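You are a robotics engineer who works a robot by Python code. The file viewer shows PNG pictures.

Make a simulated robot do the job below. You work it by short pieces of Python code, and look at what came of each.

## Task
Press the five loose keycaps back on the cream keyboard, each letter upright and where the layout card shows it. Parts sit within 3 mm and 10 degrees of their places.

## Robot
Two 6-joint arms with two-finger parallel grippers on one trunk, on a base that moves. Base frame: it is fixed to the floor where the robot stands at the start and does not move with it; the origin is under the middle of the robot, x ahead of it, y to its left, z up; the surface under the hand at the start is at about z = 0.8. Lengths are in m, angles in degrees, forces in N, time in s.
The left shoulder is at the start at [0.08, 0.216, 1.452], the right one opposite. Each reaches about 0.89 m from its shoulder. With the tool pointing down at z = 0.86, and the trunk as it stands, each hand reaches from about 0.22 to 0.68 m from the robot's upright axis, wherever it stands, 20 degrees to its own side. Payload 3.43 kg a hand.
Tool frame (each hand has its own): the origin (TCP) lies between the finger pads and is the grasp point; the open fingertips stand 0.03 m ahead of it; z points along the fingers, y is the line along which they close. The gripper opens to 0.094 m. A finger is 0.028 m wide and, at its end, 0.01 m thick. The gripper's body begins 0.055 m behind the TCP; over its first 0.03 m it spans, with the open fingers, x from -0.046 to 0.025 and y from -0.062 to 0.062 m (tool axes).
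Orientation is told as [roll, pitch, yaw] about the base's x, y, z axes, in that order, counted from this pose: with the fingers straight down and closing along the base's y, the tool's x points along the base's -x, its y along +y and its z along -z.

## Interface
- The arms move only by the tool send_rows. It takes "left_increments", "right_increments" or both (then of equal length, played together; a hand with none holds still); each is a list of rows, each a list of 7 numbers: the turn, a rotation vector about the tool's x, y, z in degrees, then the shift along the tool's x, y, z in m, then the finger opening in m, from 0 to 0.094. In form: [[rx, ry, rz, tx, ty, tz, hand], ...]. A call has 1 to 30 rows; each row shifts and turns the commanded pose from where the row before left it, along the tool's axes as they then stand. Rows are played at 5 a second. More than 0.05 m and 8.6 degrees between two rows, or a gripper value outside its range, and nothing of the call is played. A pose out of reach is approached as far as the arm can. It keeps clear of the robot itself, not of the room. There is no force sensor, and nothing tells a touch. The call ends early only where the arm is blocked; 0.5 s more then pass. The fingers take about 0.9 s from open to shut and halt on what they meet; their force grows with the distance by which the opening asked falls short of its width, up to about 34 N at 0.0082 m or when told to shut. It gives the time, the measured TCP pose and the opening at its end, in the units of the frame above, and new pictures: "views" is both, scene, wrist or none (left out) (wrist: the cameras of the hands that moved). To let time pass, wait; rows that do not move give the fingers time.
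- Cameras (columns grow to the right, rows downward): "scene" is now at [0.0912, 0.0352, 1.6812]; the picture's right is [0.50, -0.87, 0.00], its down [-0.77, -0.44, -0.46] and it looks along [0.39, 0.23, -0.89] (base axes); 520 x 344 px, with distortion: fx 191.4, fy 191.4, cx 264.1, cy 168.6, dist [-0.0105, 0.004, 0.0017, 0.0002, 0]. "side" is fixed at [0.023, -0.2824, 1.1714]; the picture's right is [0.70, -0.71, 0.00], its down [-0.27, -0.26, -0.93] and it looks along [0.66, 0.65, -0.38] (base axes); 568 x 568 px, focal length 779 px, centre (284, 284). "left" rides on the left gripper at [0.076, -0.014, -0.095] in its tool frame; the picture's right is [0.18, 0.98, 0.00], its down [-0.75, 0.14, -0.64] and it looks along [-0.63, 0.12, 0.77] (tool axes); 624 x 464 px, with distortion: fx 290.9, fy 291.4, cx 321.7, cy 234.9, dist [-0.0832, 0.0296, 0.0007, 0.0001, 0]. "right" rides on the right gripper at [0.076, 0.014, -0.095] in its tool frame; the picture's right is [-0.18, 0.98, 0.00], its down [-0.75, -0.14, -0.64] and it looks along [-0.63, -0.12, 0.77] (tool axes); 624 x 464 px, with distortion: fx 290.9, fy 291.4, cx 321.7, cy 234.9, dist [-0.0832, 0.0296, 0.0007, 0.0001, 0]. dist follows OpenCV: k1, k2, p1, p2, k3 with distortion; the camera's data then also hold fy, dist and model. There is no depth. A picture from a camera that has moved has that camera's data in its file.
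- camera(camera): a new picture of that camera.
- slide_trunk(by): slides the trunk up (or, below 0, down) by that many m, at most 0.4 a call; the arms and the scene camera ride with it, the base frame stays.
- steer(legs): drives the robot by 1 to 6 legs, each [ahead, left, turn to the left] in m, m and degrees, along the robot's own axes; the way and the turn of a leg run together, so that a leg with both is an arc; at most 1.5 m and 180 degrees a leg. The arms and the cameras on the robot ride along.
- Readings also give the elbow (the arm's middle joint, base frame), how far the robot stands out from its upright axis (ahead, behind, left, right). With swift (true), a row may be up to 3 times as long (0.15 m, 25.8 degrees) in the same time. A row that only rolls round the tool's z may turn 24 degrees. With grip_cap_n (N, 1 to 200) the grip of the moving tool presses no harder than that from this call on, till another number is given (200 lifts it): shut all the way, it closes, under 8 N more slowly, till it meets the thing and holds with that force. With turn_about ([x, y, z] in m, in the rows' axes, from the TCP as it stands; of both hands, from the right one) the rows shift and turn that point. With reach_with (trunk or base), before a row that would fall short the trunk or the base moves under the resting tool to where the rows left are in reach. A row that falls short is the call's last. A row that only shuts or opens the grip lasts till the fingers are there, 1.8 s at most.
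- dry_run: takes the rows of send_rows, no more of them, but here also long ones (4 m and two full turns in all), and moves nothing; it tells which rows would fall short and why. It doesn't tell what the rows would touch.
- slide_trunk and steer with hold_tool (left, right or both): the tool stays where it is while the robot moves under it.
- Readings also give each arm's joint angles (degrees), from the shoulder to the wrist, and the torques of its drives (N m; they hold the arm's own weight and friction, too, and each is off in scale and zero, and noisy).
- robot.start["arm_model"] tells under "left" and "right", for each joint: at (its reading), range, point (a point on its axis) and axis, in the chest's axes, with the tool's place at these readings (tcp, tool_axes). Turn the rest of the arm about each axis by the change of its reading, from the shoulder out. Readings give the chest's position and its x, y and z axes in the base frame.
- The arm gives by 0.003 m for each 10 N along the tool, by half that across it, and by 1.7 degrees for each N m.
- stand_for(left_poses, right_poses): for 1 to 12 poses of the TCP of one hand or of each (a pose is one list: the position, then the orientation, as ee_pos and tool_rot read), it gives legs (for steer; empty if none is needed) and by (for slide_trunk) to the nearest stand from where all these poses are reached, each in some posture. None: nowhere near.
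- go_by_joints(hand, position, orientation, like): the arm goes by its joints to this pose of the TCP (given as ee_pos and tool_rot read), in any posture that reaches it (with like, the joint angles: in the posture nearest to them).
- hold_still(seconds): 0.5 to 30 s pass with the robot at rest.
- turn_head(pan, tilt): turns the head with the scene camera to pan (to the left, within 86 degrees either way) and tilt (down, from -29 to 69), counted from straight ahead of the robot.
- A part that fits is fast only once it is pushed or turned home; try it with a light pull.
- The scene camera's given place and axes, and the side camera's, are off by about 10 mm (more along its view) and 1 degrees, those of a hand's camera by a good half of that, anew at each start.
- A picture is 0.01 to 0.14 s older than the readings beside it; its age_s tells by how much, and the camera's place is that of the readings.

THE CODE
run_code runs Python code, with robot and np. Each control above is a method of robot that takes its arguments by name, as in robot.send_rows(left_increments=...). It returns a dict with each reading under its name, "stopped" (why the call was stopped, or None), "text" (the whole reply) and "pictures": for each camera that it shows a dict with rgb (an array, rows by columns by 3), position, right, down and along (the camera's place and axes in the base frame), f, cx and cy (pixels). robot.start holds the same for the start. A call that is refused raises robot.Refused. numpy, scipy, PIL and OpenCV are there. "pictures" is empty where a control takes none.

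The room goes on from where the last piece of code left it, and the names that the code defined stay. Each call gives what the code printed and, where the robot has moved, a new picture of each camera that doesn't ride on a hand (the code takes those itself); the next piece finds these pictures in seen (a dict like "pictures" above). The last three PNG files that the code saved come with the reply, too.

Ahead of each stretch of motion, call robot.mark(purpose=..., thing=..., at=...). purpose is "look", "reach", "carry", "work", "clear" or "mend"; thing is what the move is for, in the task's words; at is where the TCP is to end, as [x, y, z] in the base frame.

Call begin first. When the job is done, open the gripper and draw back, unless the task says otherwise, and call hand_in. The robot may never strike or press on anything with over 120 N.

Request:
begin()

```text
The code runs in /workdir/runs/start0.
clock: 0.0
left_ee_pos: [0.486, 0.4457, 1.0235]
left_tool_rot: [0.1, -0.1, 0.0]
left_opening: 0.094
left_joint angles: [29.5, 20.8, 0.0, 94.4, 0.0, -115.2, -29.5]
left_joint torques: [0.83, 13.89, 0.05, 6.68, -0.16, -0.17, 0.04]
left_elbow: [0.2231, 0.295, 1.1268]
right_ee_pos: [0.5763, 0.0151, 1.0242]
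right_tool_rot: [0.0, 0.0, 0.1]
right_opening: 0.0939
right_joint angles: [-24.9, 33.8, 0.0, 73.1, 0.0, -107.0, 24.9]
right_joint torques: [-0.62, 18.61, -2.49, 9.14, 0.56, 0.38, -0.05]
right_elbow: [0.2917, -0.1153, 1.1704]
trunk travel left (down, up): [-0.784, 0.056]
robot x, y, heading: [0.0004, 0.0032, -0.1]
stands out: [0.627, 0.332, 0.508, 0.308]
chest position: [0.0003, -0.0005, 1.452]
chest axes: [[1.0, 0.0, -0.0003], [0.0, 1.0, -0.0001], [0.0003, 0.0001, 1.0]]
head pan, tilt: [30.0, 62.9]
at 0 s; pictures: scene, side
```

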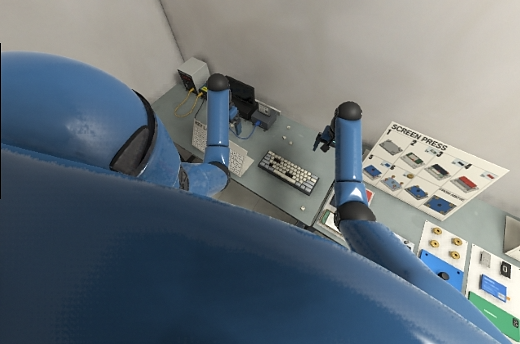

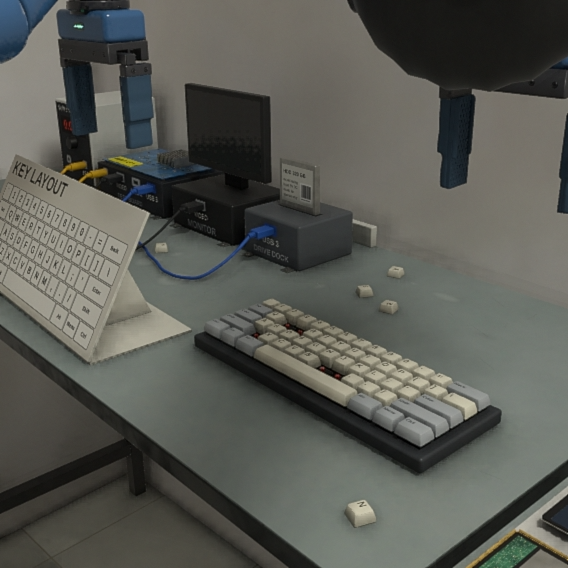

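```python
import numpy as np, cv2
from PIL import Image
print(robot.start.keys())
print(robot.start['arm_model'])
P={}
for c in ['scene','side','left','right']:
    r=robot.camera(camera=c)
    p=r['pictures'][c]
    P[c]=p
    print(c,{k:v for k,v in p.items() if k!='rgb'})
def save(p,name,s=2,box=None):
    a=p['rgb'] if isinstance(p,dict) else p
    if box is not None: a=a[box[1]:box[3],box[0]:box[2]]
    a=cv2.resize(a,None,fx=s,fy=s,interpolation=cv2.INTER_CUBIC)
    Image.fromarray(a).save(name)
save(P['left'],'l.png');save(P['right'],'r.png');save(P['side'],'side.png')
```

```text
dict_keys(['stopped', 'text', 'clock', 'left_ee_pos', 'left_tool_rot', 'left_opening', 'left_joint angles', 'left_joint torques', 'left_elbow', 'right_ee_pos', 'right_tool_rot', 'right_opening', 'right_joint angles', 'right_joint torques', 'right_elbow', 'trunk travel left (down, up)', 'robot x, y, heading', 'stands out', 'chest position', 'chest axes', 'head pan, tilt', 'pictures', 'arm_model'])
{'left': {'at': [29.52, 20.79, 0.0, 94.45, 0.0, -115.17, -29.52], 'range': [[-107.0, 107.0], [-66.0, 124.0], [0.0, 0.0], [2.0, 147.0], [-164.0, 164.0], [-115.0, 115.0], [-172.0, 172.0]], 'point': [[0.0796, 0.2155, 0.1021], [0.0796, 0.2155, 0.0003], [0.1132, 0.2345, -0.1014], [0.2218, 0.296, -0.3254], [0.3155, 0.349, -0.3155], [0.4854, 0.4453, -0.2234], [0.4855, 0.4453, -0.2934]], 'axis': [[-0.0003, -0.0001, 1.0], [0.4928, -0.8702, 0.0], [0.0, 0.0, 0.0], [0.4928, -0.8702, 0.0], [-0.787, -0.4457, -0.4267], [0.4928, -0.8702, 0.0], [-0.0014, -0.0008, 1.0]], 'slides': [False, False, False, False, False, False, False], 'tcp': [0.4857, 0.4454, -0.4284], 'tool_axes': [[-1.0, 0.0, -0.0014], [0.0, 1.0, 0.0008], [0.0014, 0.0008, -1.0]]}, 'right': {'at': [-24.93, 33.83, 0.0, 73.13, 0.0, -106.95, 24.92], 'range':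 [[-107.0, 107.0], [-66.0, 124.0], [0.0, 0.0], [2.0, 147.0], [-164.0, 164.0], [-115.0, 115.0], [-172.0, 172.0]], 'point': [[0.0796, -0.2158, 0.1021], [0.0796, -0.2158, 0.0002], [0.1345, -0.1903, -0.0901], [0.2906, -0.1178, -0.2802], [0.3885, -0.0722, -0.2859], [0.5758, 0.0148, -0.2229], [0.5758, 0.0148, -0.2929]], 'axis': [[0.0003, 0.0001, -1.0], [0.4214, -0.9069, 0.0], [0.0, 0.0, 0.0], [0.4214, -0.9069, 0.0], [0.8674, 0.4031, 0.2919], [0.4214, -0.9069, 0.0001], [0.0003, 0.0001, -1.0]], 'slides': [False, False, False, False, False, False, False], 'tcp': [0.5759, 0.0148, -0.4279], 'tool_axes': [[-1.0, -0.0001, -0.0003], [-0.0001, 1.0, 0.0001], [0.0003, 0.0001, -1.0]]}}
scene {'position': array([0.0912, 0.0352, 1.6812]), 'right': array([ 0.4997, -0.8662,  0.    ]), 'down': array([-0.771 , -0.4447, -0.4558]), 'along': array([ 0.3948,  0.2278, -0.8901]), 'f': 191.4, 'cx': 264.1, 'cy': 168.6, 'fy': 191.4, 'dist': array([-0.0105,  0.004 ,  0.0017,  0.0002,  0.    ]), 'model': 'radial', 'age_s': 0.036}
side {'position': array([ 0.023 , -0.2824,  1.1714]), 'right': array([ 0.7019, -0.7123,  0.    ]), 'down': array([-0.2687, -0.2647, -0.9261]), 'along': array([ 0.6597,  0.65  , -0.3772]), 'f': 778.8, 'cx': 284.0, 'cy': 284.0, 'age_s': 0.08}
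left {'position': array([0.4099, 0.4316, 1.1177]), 'right': array([-0.1839,  0.9829,  0.0017]), 'down': array([0.7534, 0.1398, 0.6425]), 'along': array([ 0.6313,  0.1195, -0.7663]), 'f': 290.9, 'cx': 321.7, 'cy': 234.9, 'fy': 291.4, 'dist': array([-0.0832,  0.0296,  0.0007,  0.0001,  0.    ]), 'model': 'radial', 'age_s': 0.046}
right {'position': array([0.5011, 0.0279, 1.1191]), 'right': array([ 1.832e-01,  9.831e-01, -1.000e-04]), 'down': array([ 0.7536, -0.1404,  0.6421]), 'along': array([ 0.6312, -0.1177, -0.7666]), 'f': 290.9, 'cx': 321.7, 'cy': 234.9, 'fy': 291.4, 'dist': array([-0.0832,  0.0296,  0.0007,  0.0001,  0.    ]), 'model': 'radial', 'age_s': 0.016}
at 0 s; pictures: l.png, r.png, side.png
```

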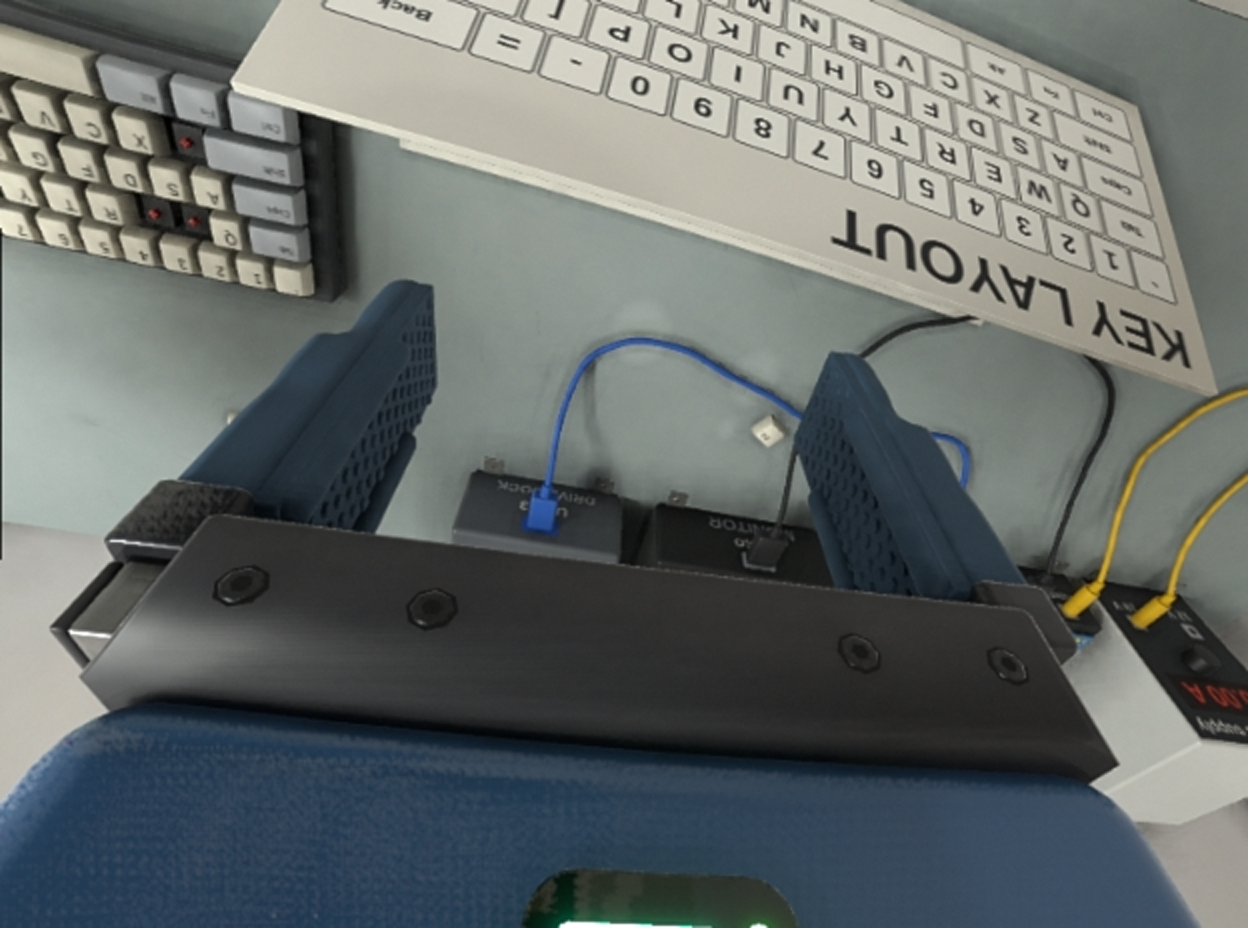

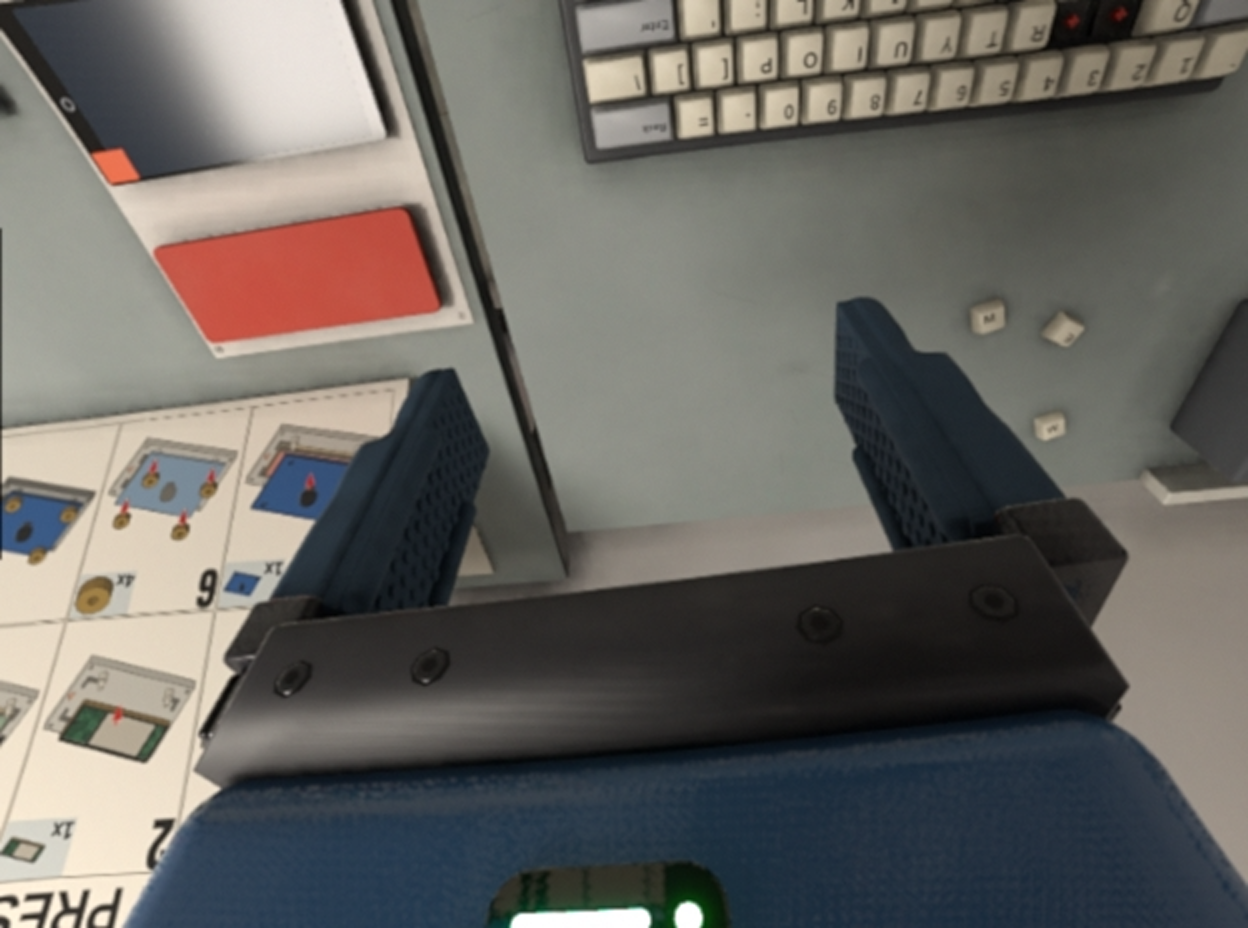

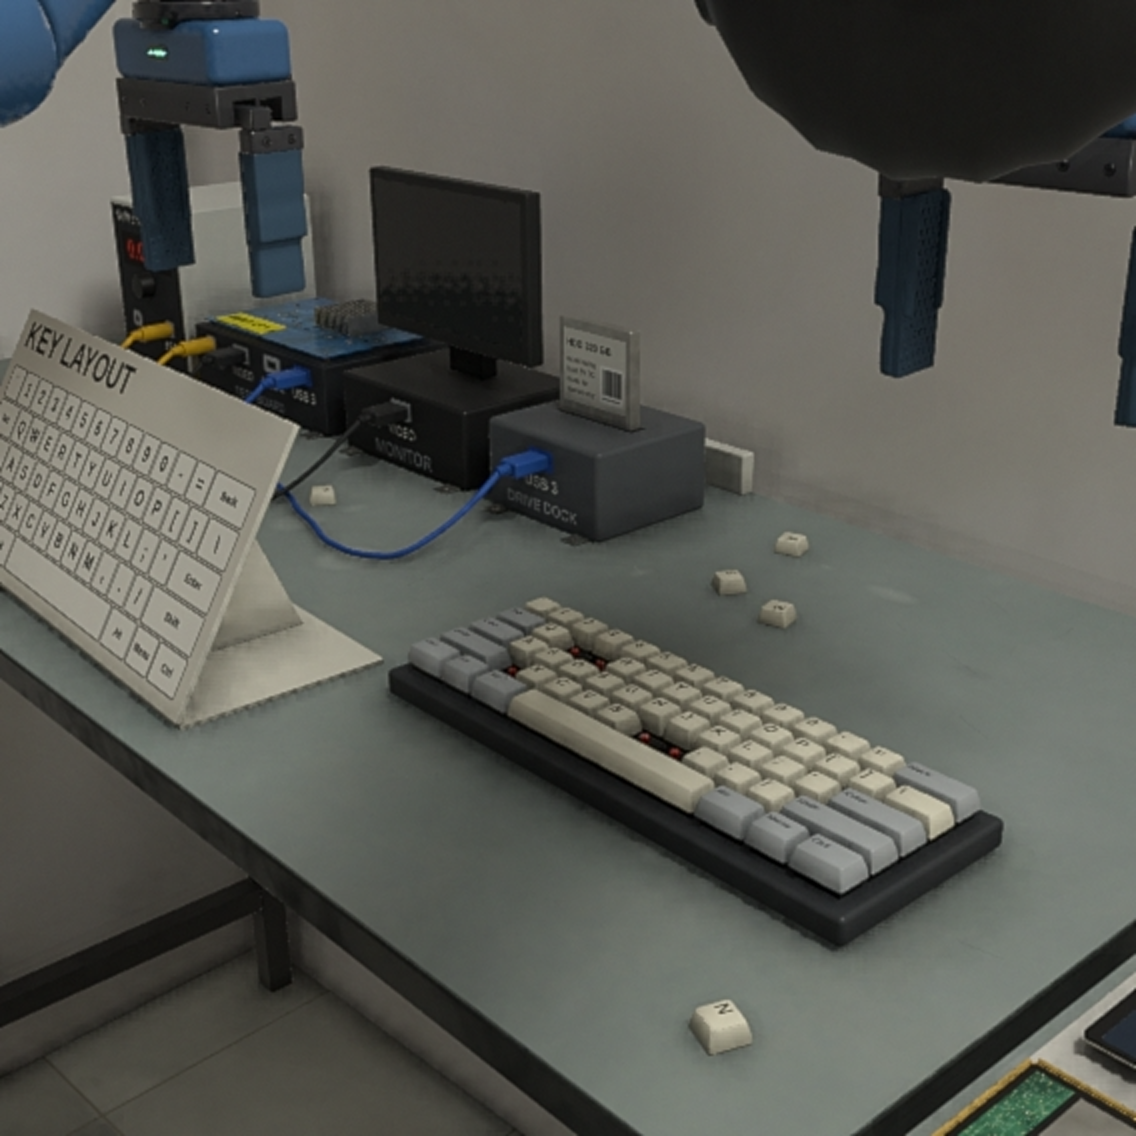

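```python
def crop(p,box,s):
    a=p['rgb'][box[1]:box[3],box[0]:box[2]]
    return cv2.resize(a,None,fx=s,fy=s,interpolation=cv2.INTER_CUBIC)
Image.fromarray(crop(P['right'],(475,135,555,230),10)[::-1,::-1]).save('a.png')
ims=[crop(P['side'],(340,490,384,534),10),crop(P['side'],(140,225,184,269),10),crop(P['left'],(362,193,406,237),10)[::-1,::-1]]
Image.fromarray(np.hstack(ims)).save('b.png')
save(P['side'],'c.png',4,(190,250,510,480))
```

```text
at 0 s; pictures: a.png, b.png, c.png
```

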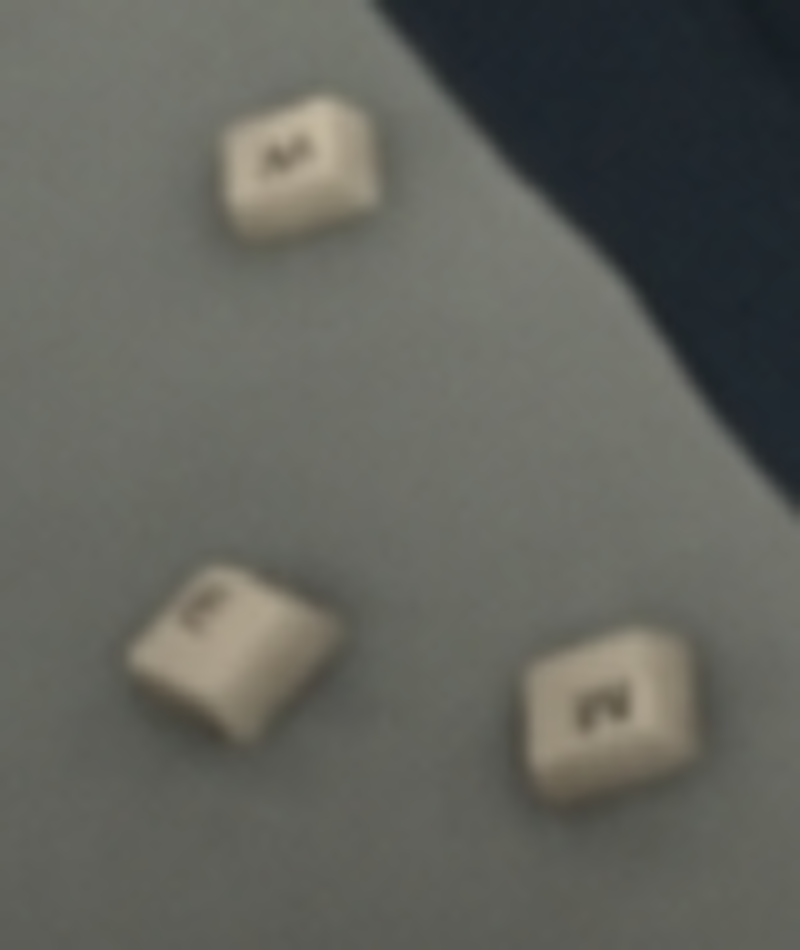

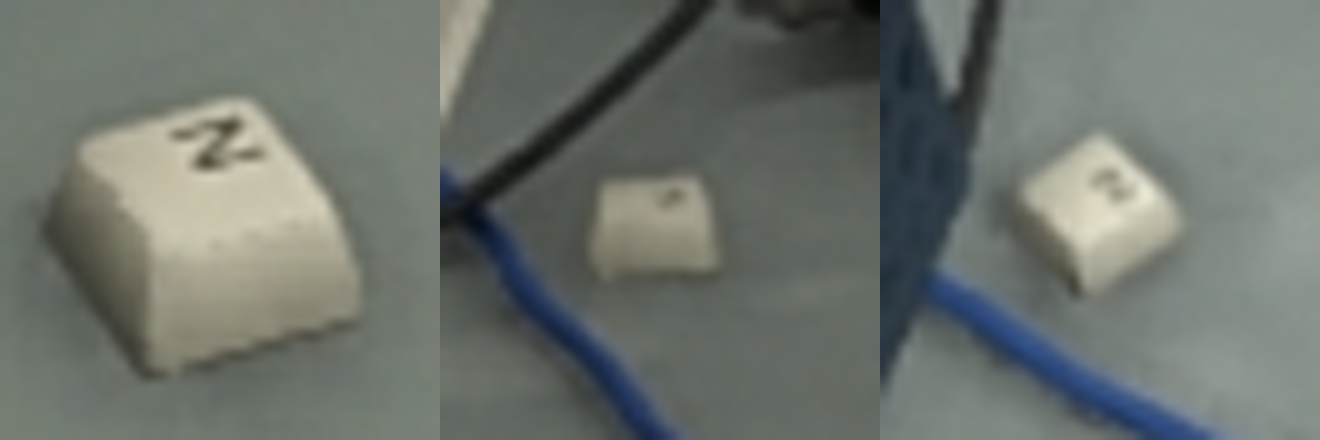

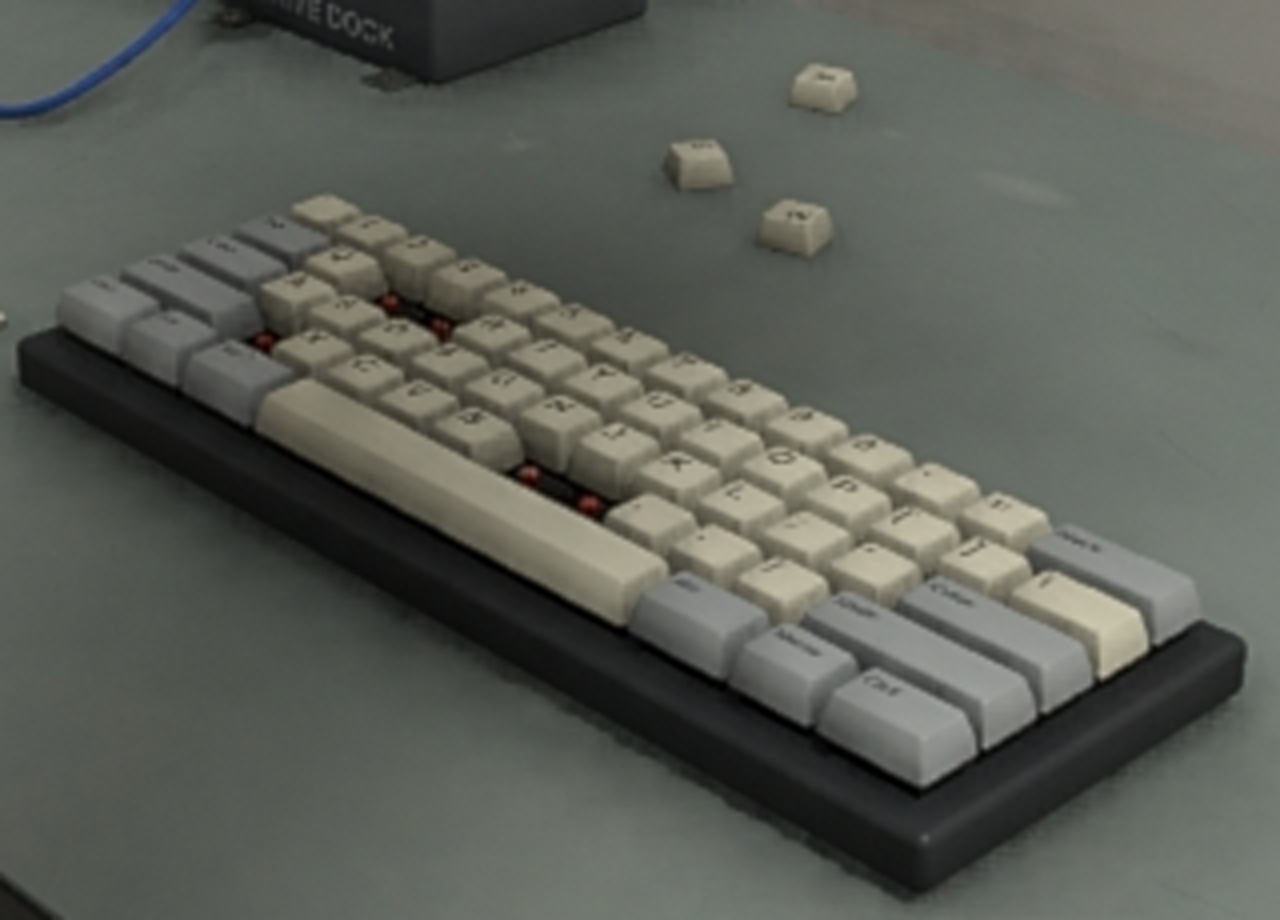

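```python
from scipy.spatial.transform import Rotation as Rot
def Kd(p):
    K=np.array([[p['f'],0,p['cx']],[0,p.get('fy',p['f']),p['cy']],[0,0,1.]])
    d=np.array(p.get('dist',np.zeros(5)),float)
    return K,d
def Rc(p):
    M=np.array([p['right'],p['down'],p['along']]).T
    U,S,V=np.linalg.svd(M); return U@V
def proj(p,X):
    X=np.atleast_2d(X).astype(float);K,d=Kd(p)
    Y=(X-p['position'])@Rc(p)
    return cv2.projectPoints(Y,np.zeros(3),np.zeros(3),K,d)[0][:,0]
def ray(p,uv):
    uv=np.atleast_2d(uv).astype(float);K,d=Kd(p)
    n=cv2.undistortPointsIter(uv[:,None],K,d,None,None,(3,50,1e-9))[:,0]
    r=np.c_[n,np.ones(len(n))]@Rc(p).T
    return r/np.linalg.norm(r,axis=1)[:,None]
def onz(p,uv,z):
    r=ray(p,uv);return p['position']+r*((z-p['position'][2])/r[:,2])[:,None]
def tri(obs):
    A=np.zeros((3,3));b=np.zeros(3)
    for p,uv in obs:
        r=ray(p,uv)[0];M=np.eye(3)-np.outer(r,r);A+=M;b+=M@p['position']
    X=np.linalg.solve(A,b)
    return X,[np.round(proj(p,X)[0]-uv,1) for p,uv in obs]
np.set_printoptions(precision=4,suppress=True,linewidth=150)
S,L,R=P['side'],P['left'],P['right']
print('W stem',tri([(S,(287.3,325.3)),(L,(97,110.3)),(R,(560,7.3))]))
print('E stem',tri([(S,(300,332)),(L,(77,107)),(R,(536.5,10.5))]))
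print('Z stem',tri([(S,(256,335.5)),(L,(93.3,71))]))
print('capA',tri([(S,(389,303.5)),(R,(495,159))]))
print('capE',tri([(S,(364.5,288)),(R,(533.5,165.5))]))
print('capC',tri([(S,(396,269.5)),(R,(526,214.5))]))
print('capfar',tri([(S,(161,245)),(L,(384,216))]))
print('capnear',onz(S,(359,507),0.81))
def ortho(p,x0,x1,y0,y1,z,res=0.0004):
    xs=np.arange(x1,x0,-res);ys=np.arange(y1,y0,-res)
    X,Y=np.meshgrid(xs,ys,indexing='ij')
    uv=proj(p,np.c_[X.ravel(),Y.ravel(),np.full(X.size,z)]).astype(np.float32)
    return cv2.remap(p['rgb'],uv[:,0].reshape(X.shape),uv[:,1].reshape(X.shape),cv2.INTER_CUBIC)
Image.fromarray(ortho(S,0.3,0.75,-0.05,0.6,0.81,0.0005)).save('a.png')
save(P['scene'],'b.png',5,(170,60,400,250))
```

```text
W stem (array([0.5369, 0.2227, 0.8269]), [array([-2.4,  4.8]), array([-3. ,  5.1]), array([ 4. , -2.4])])
E stem (array([0.536 , 0.2037, 0.8268]), [array([-2.3,  4.2]), array([-2.7,  4.3]), array([ 2.9, -1.6])])
Z stem (array([0.4987, 0.2313, 0.828 ]), [array([-4.1,  2.8]), array([-2.6,  4.7])])
capA (array([0.6709, 0.1923, 0.8244]), [array([-0.2, -0.1]), array([-0.2,  0.1])])
capE (array([0.6861, 0.239 , 0.8249]), [array([0.2, 0.1]), array([ 0.3, -0.1])])
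capC (array([0.7562, 0.2467, 0.8267]), [array([0., 0.]), array([ 0., -0.])])
capfar (array([0.6197, 0.5504, 0.8151]), [array([-4.,  2.]), array([-2.8,  3.8])])
capnear [[0.3889 0.0021 0.81  ]]
at 0 s; pictures: a.png, b.png
```

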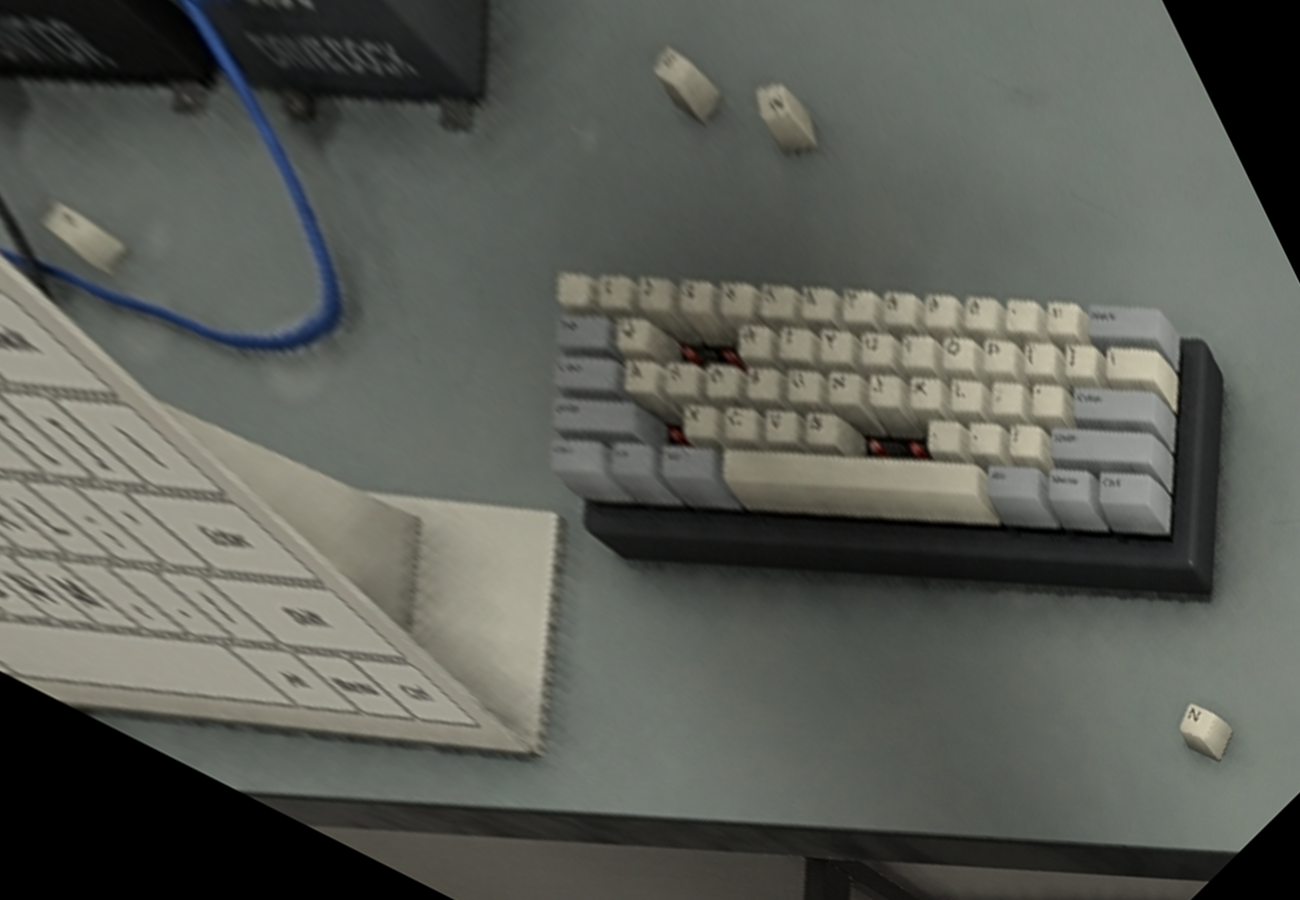

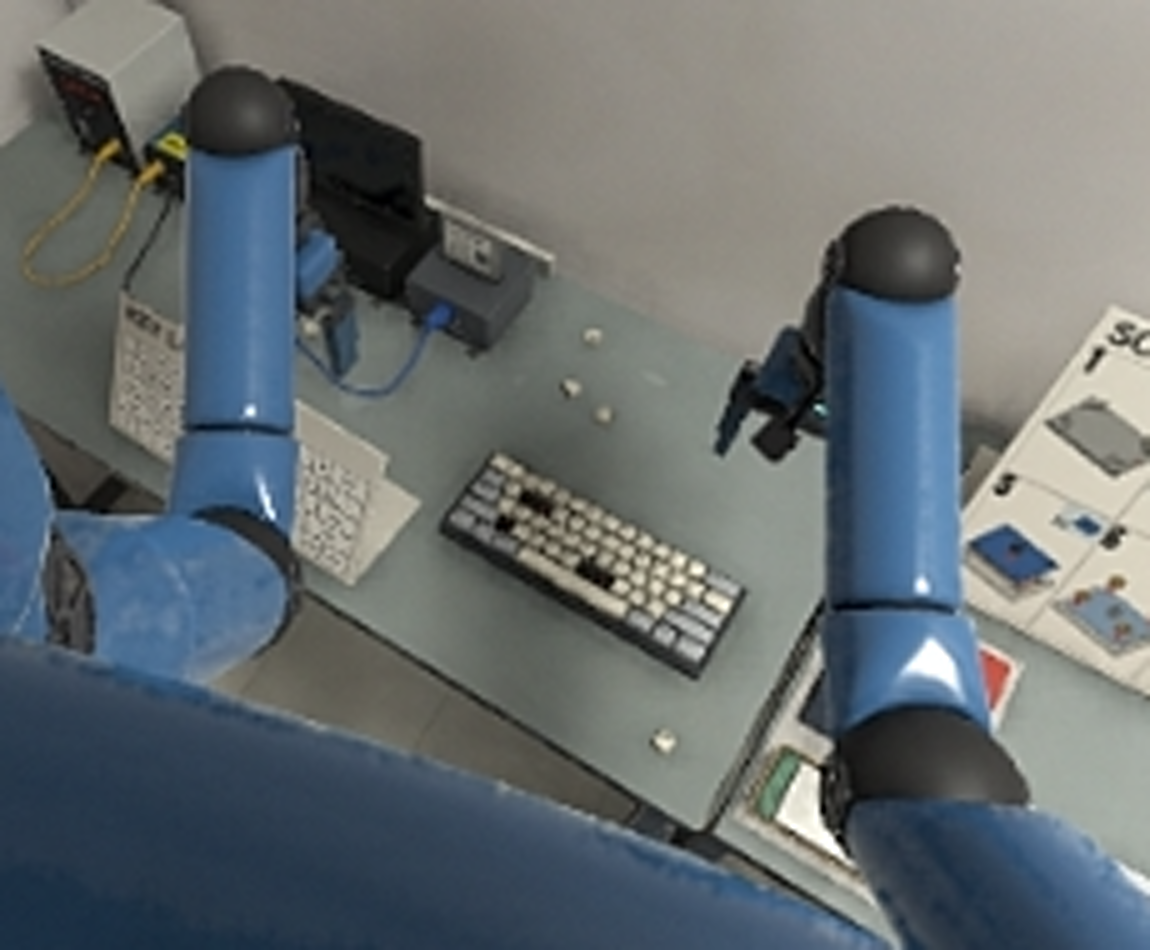

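```python
Image.fromarray(crop(L,(110,0,624,200),3)[::-1,::-1]).save('a.png')
Image.fromarray(np.vstack([crop(L,(0,0,200,160),7)[::-1,::-1]])).save('b.png')
Image.fromarray(crop(R,(270,0,624,90),5)[::-1,::-1]).save('c.png')
lp=[[0.62,0.55,0,0,0,0],[0.756,0.247,0,0,0,0],[0.686,0.239,0,0,0,0],[0.67,0.19,0,0,0,0],[0.537,0.22,0,0,0,0],[0.49,0.115,0,0,0,0]]
lp=[[a[0],a[1],z,0,0,0] for a in lp for z in (0.835,0.92)]
rp=[[0.389,0.0,0.835,0,0,0],[0.389,0.0,0.92,0,0,0],[0.49,0.135,0.86,0,0,0]]
r=robot.stand_for(left_poses=lp,right_poses=rp);print(r['text'])
for a in lp[::2]:
    r=robot.stand_for(left_poses=[a]);print(a,r['text'])
```

```text
legs: [[0.15, 0.225, 0.0], [0.0, 0.0, -30.0]]
by: 0.0
[0.62, 0.55, 0.835, 0, 0, 0] legs: [[0.075, 0.15, 0.0]]
by: -0.2
[0.756, 0.247, 0.835, 0, 0, 0] legs: [[0.15, 0.225, 0.0], [0.0, 0.0, -15.0]]
by: -0.2
[0.686, 0.239, 0.835, 0, 0, 0] legs: [[0.075, 0.15, 0.0], [0.0, 0.0, -15.0]]
by: -0.2
[0.67, 0.19, 0.835, 0, 0, 0] legs: [[0.0, 0.0, -30.0]]
by: -0.2
[0.537, 0.22, 0.835, 0, 0, 0] legs: []
by: -0.1
[0.49, 0.115, 0.835, 0, 0, 0] legs: []
by: -0.1
at 0 s; pictures: scene, side, a.png, b.png, c.png
```

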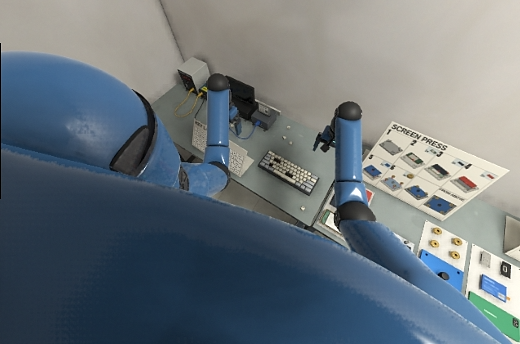

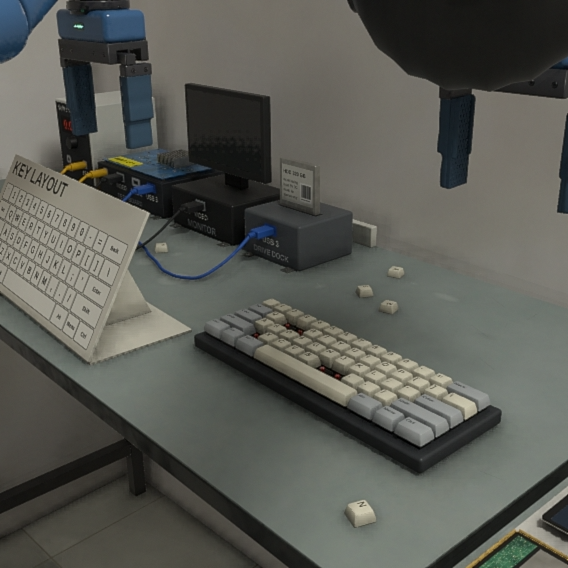

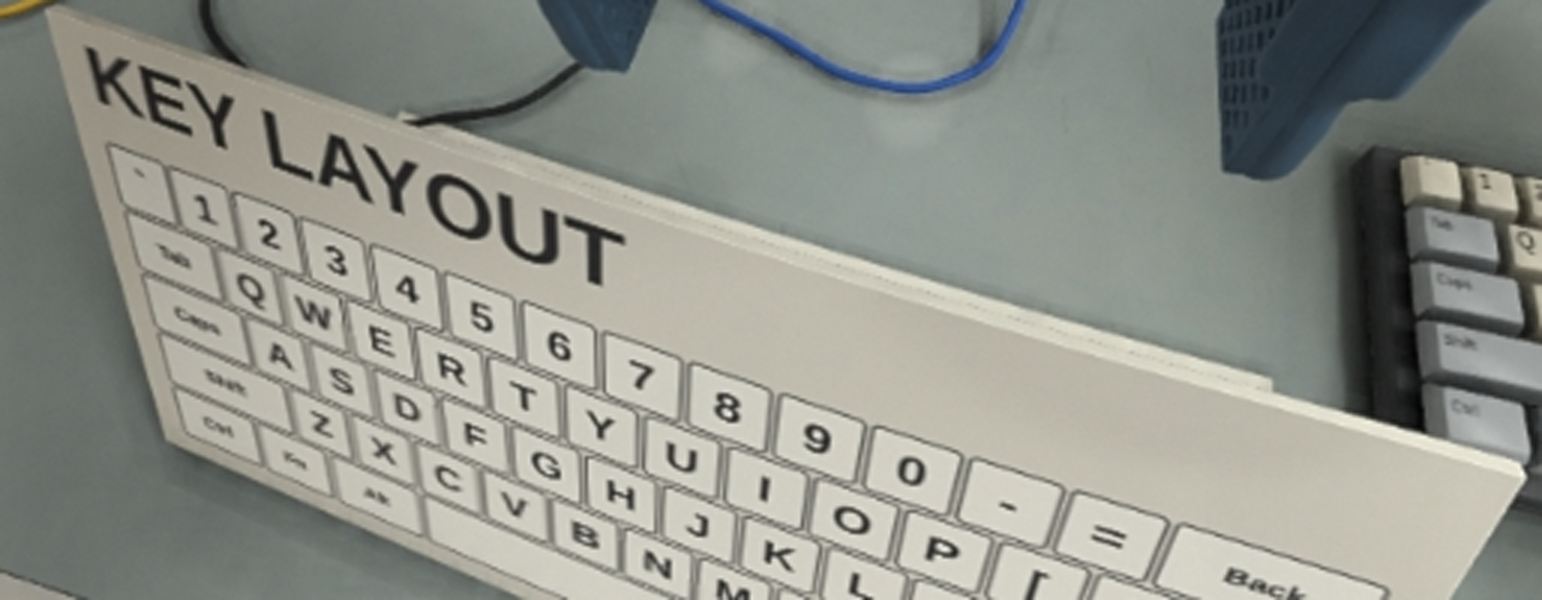

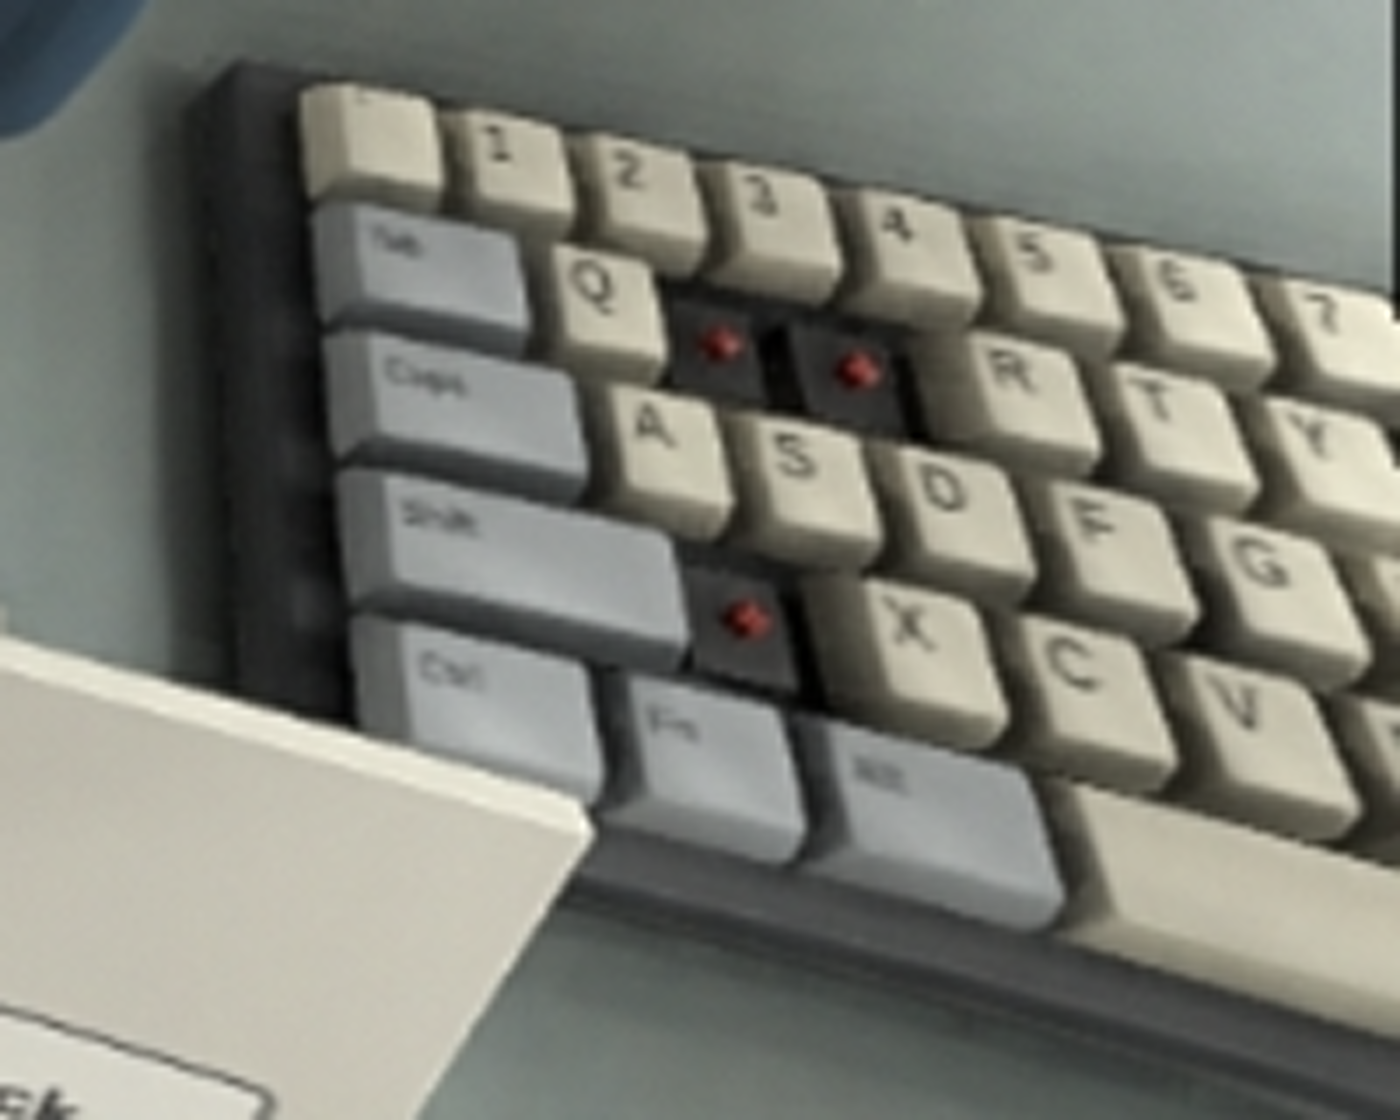

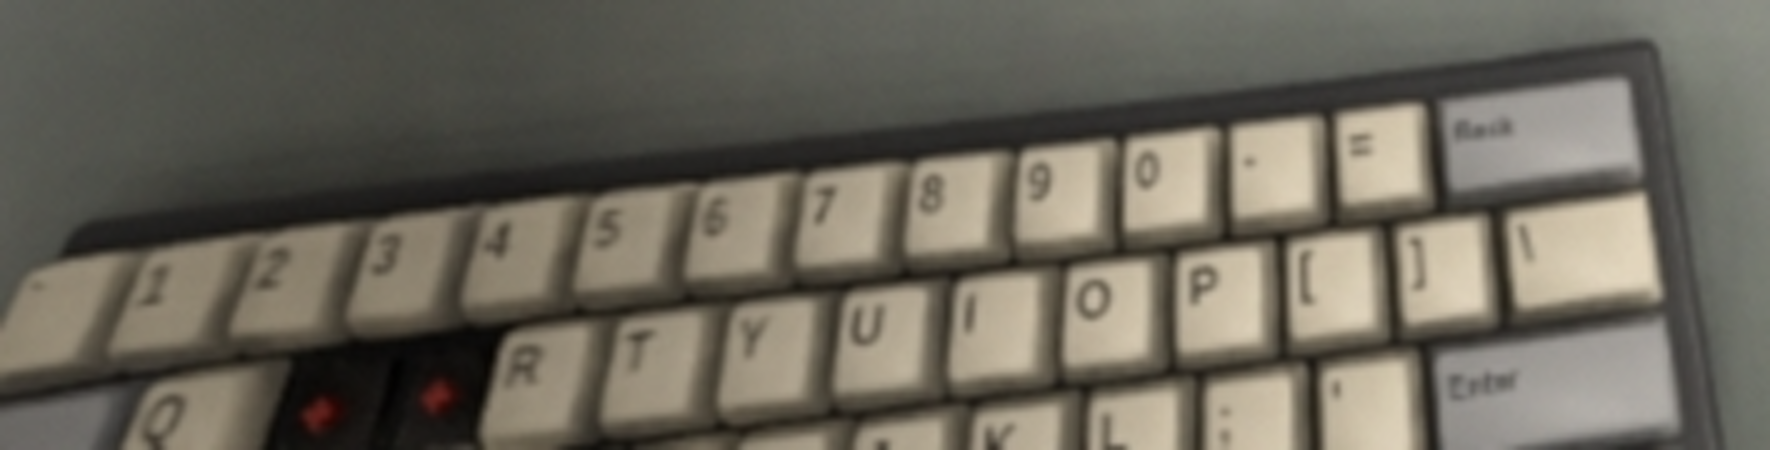

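```python
from scipy.optimize import least_squares
rows_=[("`1234567890-=",0),("QWERTYUIOP[]",1.5),("ASDFGHJKL;'",1.75),("ZXCVBNM,./",2.25)]
KEY={}
for r_,(s_,o_) in enumerate(rows_):
    for i,ch in enumerate(s_): KEY[ch]=np.array([-(r_+0.5),-(o_+i+0.5)])
lobs={'1':(497,145),'2':(628,172),'3':(762,195),'4':(897,224),'5':(1035,250),'6':(1177,281),'7':(1325,313),'Q':(592,283),'R':(1010,371),'T':(1153,398),'Y':(1311,436),'A':(653,428),'S':(797,456),'D':(944,489),'F':(1095,520),'G':(1262,563),'X':(908,624),'C':(1073,665),'V':(1238,708)}
lobs={k:((1400-x)/7-.5,(1120-y)/7-.5) for k,(x,y) in lobs.items()}
robs={'1':(152,288),'2':(271,270),'3':(386,256),'4':(497,242),'5':(607,229),'6':(715,218),'7':(823,204),'8':(931,194),'9':(1040,183),'0':(1147,171),'Q':(163,417),'R':(523,367),'T':(640,348),'Y':(752,338),'U':(866,328),'O':(1094,301),'P':(1203,285)}
robs={k:(270+(1770-x)/5-.5,(450-y)/5-.5) for k,(x,y) in robs.items()}
sobs={'Q':(343,256),'A':(297,283),'X':(315,338),'C':(368,362),'V':(420,390),'B':(474,419),'H':(560,405),'G':(503,377),'K':(677,461),'L':(735,492),'O':(783,457),'P':(845,487),'U':(660,400),'Y':(602,373),'T':(546,347),'R':(491,324),'0':(866,444),'9':(802,414),'8':(740,388)}
sobs={k:(190+x/4-.5,250+y/4-.5) for k,(x,y) in sobs.items()}
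stem_l={'W':((1400-720)/7-.5,(1120-344)/7-.5),'E':((1400-858)/7-.5,(1120-371)/7-.5),'Z':((1400-746)/7-.5,(1120-619)/7-.5)}
stem_r={'W':(270+(1770-319)/5-.5,(450-414)/5-.5),'E':(270+(1770-438)/5-.5,(450-396)/5-.5)}
stem_s={k:(190+x/4-.5,250+y/4-.5) for k,(x,y) in {'W':(390,302),'E':(441,328),'Z':(265,342),'N':(529,475),'M':(590,505)}.items()}
def adj(p,d):
    q=dict(p);Rm=Rc(p)@Rot.from_rotvec(d[3:6]).as_matrix()
    q['position']=p['position']+Rc(p)@d[:3];q['right'],q['down'],q['along']=Rm.T
    return q
def kb2w(kb,X):
    return np.atleast_2d(X)@Rot.from_rotvec(kb[3:6]).as_matrix().T+kb[:3]
free=[[('S',(389,303.5)),('R',(495,159))],[('S',(364.5,288)),('R',(533.5,165.5))],[('S',(396,269.5)),('R',(526,214.5))],[('S',(161,245)),('L',(384,216))]]
def res(x):
    kb=x[:6];pitch=x[6];off=x[7:9];zs=x[9]
    C={'S':adj(S,x[10:16]),'L':adj(L,x[16:22]),'R':adj(R,x[22:28])}
    out=[]
    for c,o,so in (('S',sobs,stem_s),('L',lobs,stem_l),('R',robs,stem_r)):
        X=np.array([[*(KEY[k]*pitch+off),0] for k in o]);out.append(((proj(C[c],kb2w(kb,X))-np.array(list(o.values())))/0.5).ravel())
        X=np.array([[*(KEY[k]*pitch),zs] for k in so]);out.append(((proj(C[c],kb2w(kb,X))-np.array(list(so.values())))/0.5).ravel())
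    for i,f in enumerate(free):
        for c,uv in f: out.append((proj(C[c],[x[28+2*i],x[29+2*i],x[36]])[0]-uv)/1.0)
    out+= [x[10:13]/0.007,x[13:16]/0.012,x[16:19]/0.004,x[19:22]/0.007,x[22:25]/0.004,x[25:28]/0.007,[(pitch-0.01905)/0.0005],[kb[3]/0.001]]
    return np.concatenate(out)
x0=np.r_[0.565,0.28,0.83,0,0,-0.05,0.019,0.003,0.003,-0.005,np.zeros(18),.67,.19,.686,.239,.756,.247,.62,.55,.82]
s=least_squares(res,x0,x_scale=0.001);x=s.x
print(s.cost,len(s.fun));print(x[:10],np.degrees(x[3:6]));print(x[10:28].reshape(3,6));print(x[28:])
cov=np.linalg.inv(s.jac.T@s.jac);print(np.sqrt(np.diag(cov))[:10],np.sqrt(np.diag(cov))[28:])
kb=x[:6].copy();S2,L2,R2=adj(S,x[10:16]),adj(L,x[16:22]),adj(R,x[22:28])
for k in 'WEZNM':print(k,kb2w(kb,[*(KEY[k]*x[6]),0]))
print(onz(S2,(359,507),x[36]))
```

```text
33.571904104566215 166
[ 0.5654  0.2789  0.8305  0.0001 -0.0116 -0.0564  0.0188  0.002   0.0022 -0.0062] [ 0.0053 -0.6636 -3.2317]
[[-0.0001  0.0076 -0.     -0.0005 -0.0063  0.002 ]
 [-0.0004  0.0005  0.002  -0.0029 -0.0048  0.0031]
 [ 0.0005  0.0014 -0.0034  0.0066  0.0015 -0.0059]]
[0.6761 0.2027 0.6923 0.2517 0.7672 0.2618 0.6189 0.5521 0.8103]
[0.0034 0.003  0.004  0.001  0.0068 0.0044 0.0002 0.0002 0.0002 0.0002] [0.0045 0.0034 0.0047 0.0036 0.0055 0.0039 0.0046 0.0052 0.0049]
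W [[0.534  0.2241 0.8302]]
E [[0.533  0.2053 0.8302]]
Z [[0.4967 0.2309 0.8297]]
N [[0.4914 0.1369 0.8297]]
M [[0.4904 0.1181 0.8297]]
[[ 0.3762 -0.0033  0.8103]]
at 0 s; pictures: none, as the robot has not moved
```

```python
h=lambda x,y:(x/2-.5,y/2-.5)
print('card TR',tri([(S2,h(298,428)),(L2,h(233,84))]))
print('card TL',tri([(S2,h(33,310)),(L2,h(1216,388))]))
print('blue plug back',tri([(S2,h(500,467)),(L2,h(545,495))]))
print('black plug back',tri([(S2,h(362,415)),(L2,h(772,535))]))
for n,uv in dict(dockFR=(597,540),dockBR=(702,508),monFR=(472,490),monFL=(348,450),cardBR=(182,727),cardfootBR=(382,660),edge1=(0,640),edge2=(655,1130),blueloop=(380,553)).items(): print(n,onz(S2,h(*uv),0.80))
def onx(p,uv,xx):
    r=ray(p,uv)[0];return p['position']+r*(xx-p['position'][0])/r[0]
for xx in (0.72,0.75):print('mon top',onx(S2,h(372,168),xx),onx(S2,h(540,192),xx),'hdd',onx(S2,h(562,318),xx),onx(S2,h(636,335),xx))
a=ortho(L2,0.5,0.75,0.35,0.7,0.805,0.0003);Image.fromarray(a).save('a.png')
a=np.hstack([ortho(R2,c[0]-.02,c[0]+.02,c[1]-.02,c[1]+.02,0.8103,0.0001) for c in x[28:34].reshape(3,2)]+[ortho(L2,.599,.639,.532,.572,0.8103,0.0001),ortho(S2,.356,.396,-.023,.017,0.8103,0.0001)])
Image.fromarray(a).save('b.png')
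print(robot.start['text'])
```

```text
card TR (array([0.4461, 0.3278, 0.9405]), [array([-0.,  0.]), array([-0.,  0.])])
card TL (array([0.4792, 0.6588, 0.9417]), [array([0.4, 0.1]), array([ 0.8, -0.3])])
blue plug back (array([0.6607, 0.415 , 0.8501]), [array([ 1., -1.]), array([ 0.7, -1.3])])
black plug back (array([0.6671, 0.5639, 0.8525]), [array([ 1.2, -1. ]), array([ 0.8, -1.5])])
dockFR [[0.7008 0.3691 0.8   ]]
dockBR [[0.7947 0.3597 0.8   ]]
monFR [[0.7098 0.5006 0.8   ]]
monFL [[0.7055 0.6375 0.8   ]]
cardBR [[0.3711 0.338  0.8   ]]
cardfootBR [[0.4894 0.3274 0.8   ]]
edge1 [[0.3562 0.5006 0.8   ]]
edge2 [[ 0.3264 -0.0179  0.8   ]]
blueloop [[0.588  0.4521 0.8   ]]
mon top [0.72   0.6088 1.0117] [0.72   0.4385 1.0127] hdd [0.72   0.4194 0.9347] [0.72   0.3545 0.9344]
mon top [0.75   0.6472 1.0051] [0.75   0.4695 1.0061] hdd [0.75   0.4495 0.9248] [0.75   0.382  0.9246]
clock: 0.0
left_ee_pos: [0.486, 0.4457, 1.0235]
left_tool_rot: [0.1, -0.1, 0.0]
left_opening: 0.094
left_joint angles: [29.5, 20.8, 0.0, 94.4, 0.0, -115.2, -29.5]
left_joint torques: [0.83, 13.89, 0.05, 6.68, -0.16, -0.17, 0.04]
left_elbow: [0.2231, 0.295, 1.1268]
right_ee_pos: [0.5763, 0.0151, 1.0242]
right_tool_rot: [0.0, 0.0, 0.1]
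right_opening: 0.0939
right_joint angles: [-24.9, 33.8, 0.0, 73.1, 0.0, -107.0, 24.9]
right_joint torques: [-0.62, 18.61, -2.49, 9.14, 0.56, 0.38, -0.05]
right_elbow: [0.2917, -0.1153, 1.1704]
trunk travel left (down, up): [-0.784, 0.056]
robot x, y, heading: [0.0004, 0.0032, -0.1]
stands out: [0.627, 0.332, 0.508, 0.308]
chest position: [0.0003, -0.0005, 1.452]
chest axes: [[1.0, 0.0, -0.0003], [0.0, 1.0, -0.0001], [0.0003, 0.0001, 1.0]]
head pan, tilt: [30.0, 62.9]
at 0 s; pictures: a.png
```

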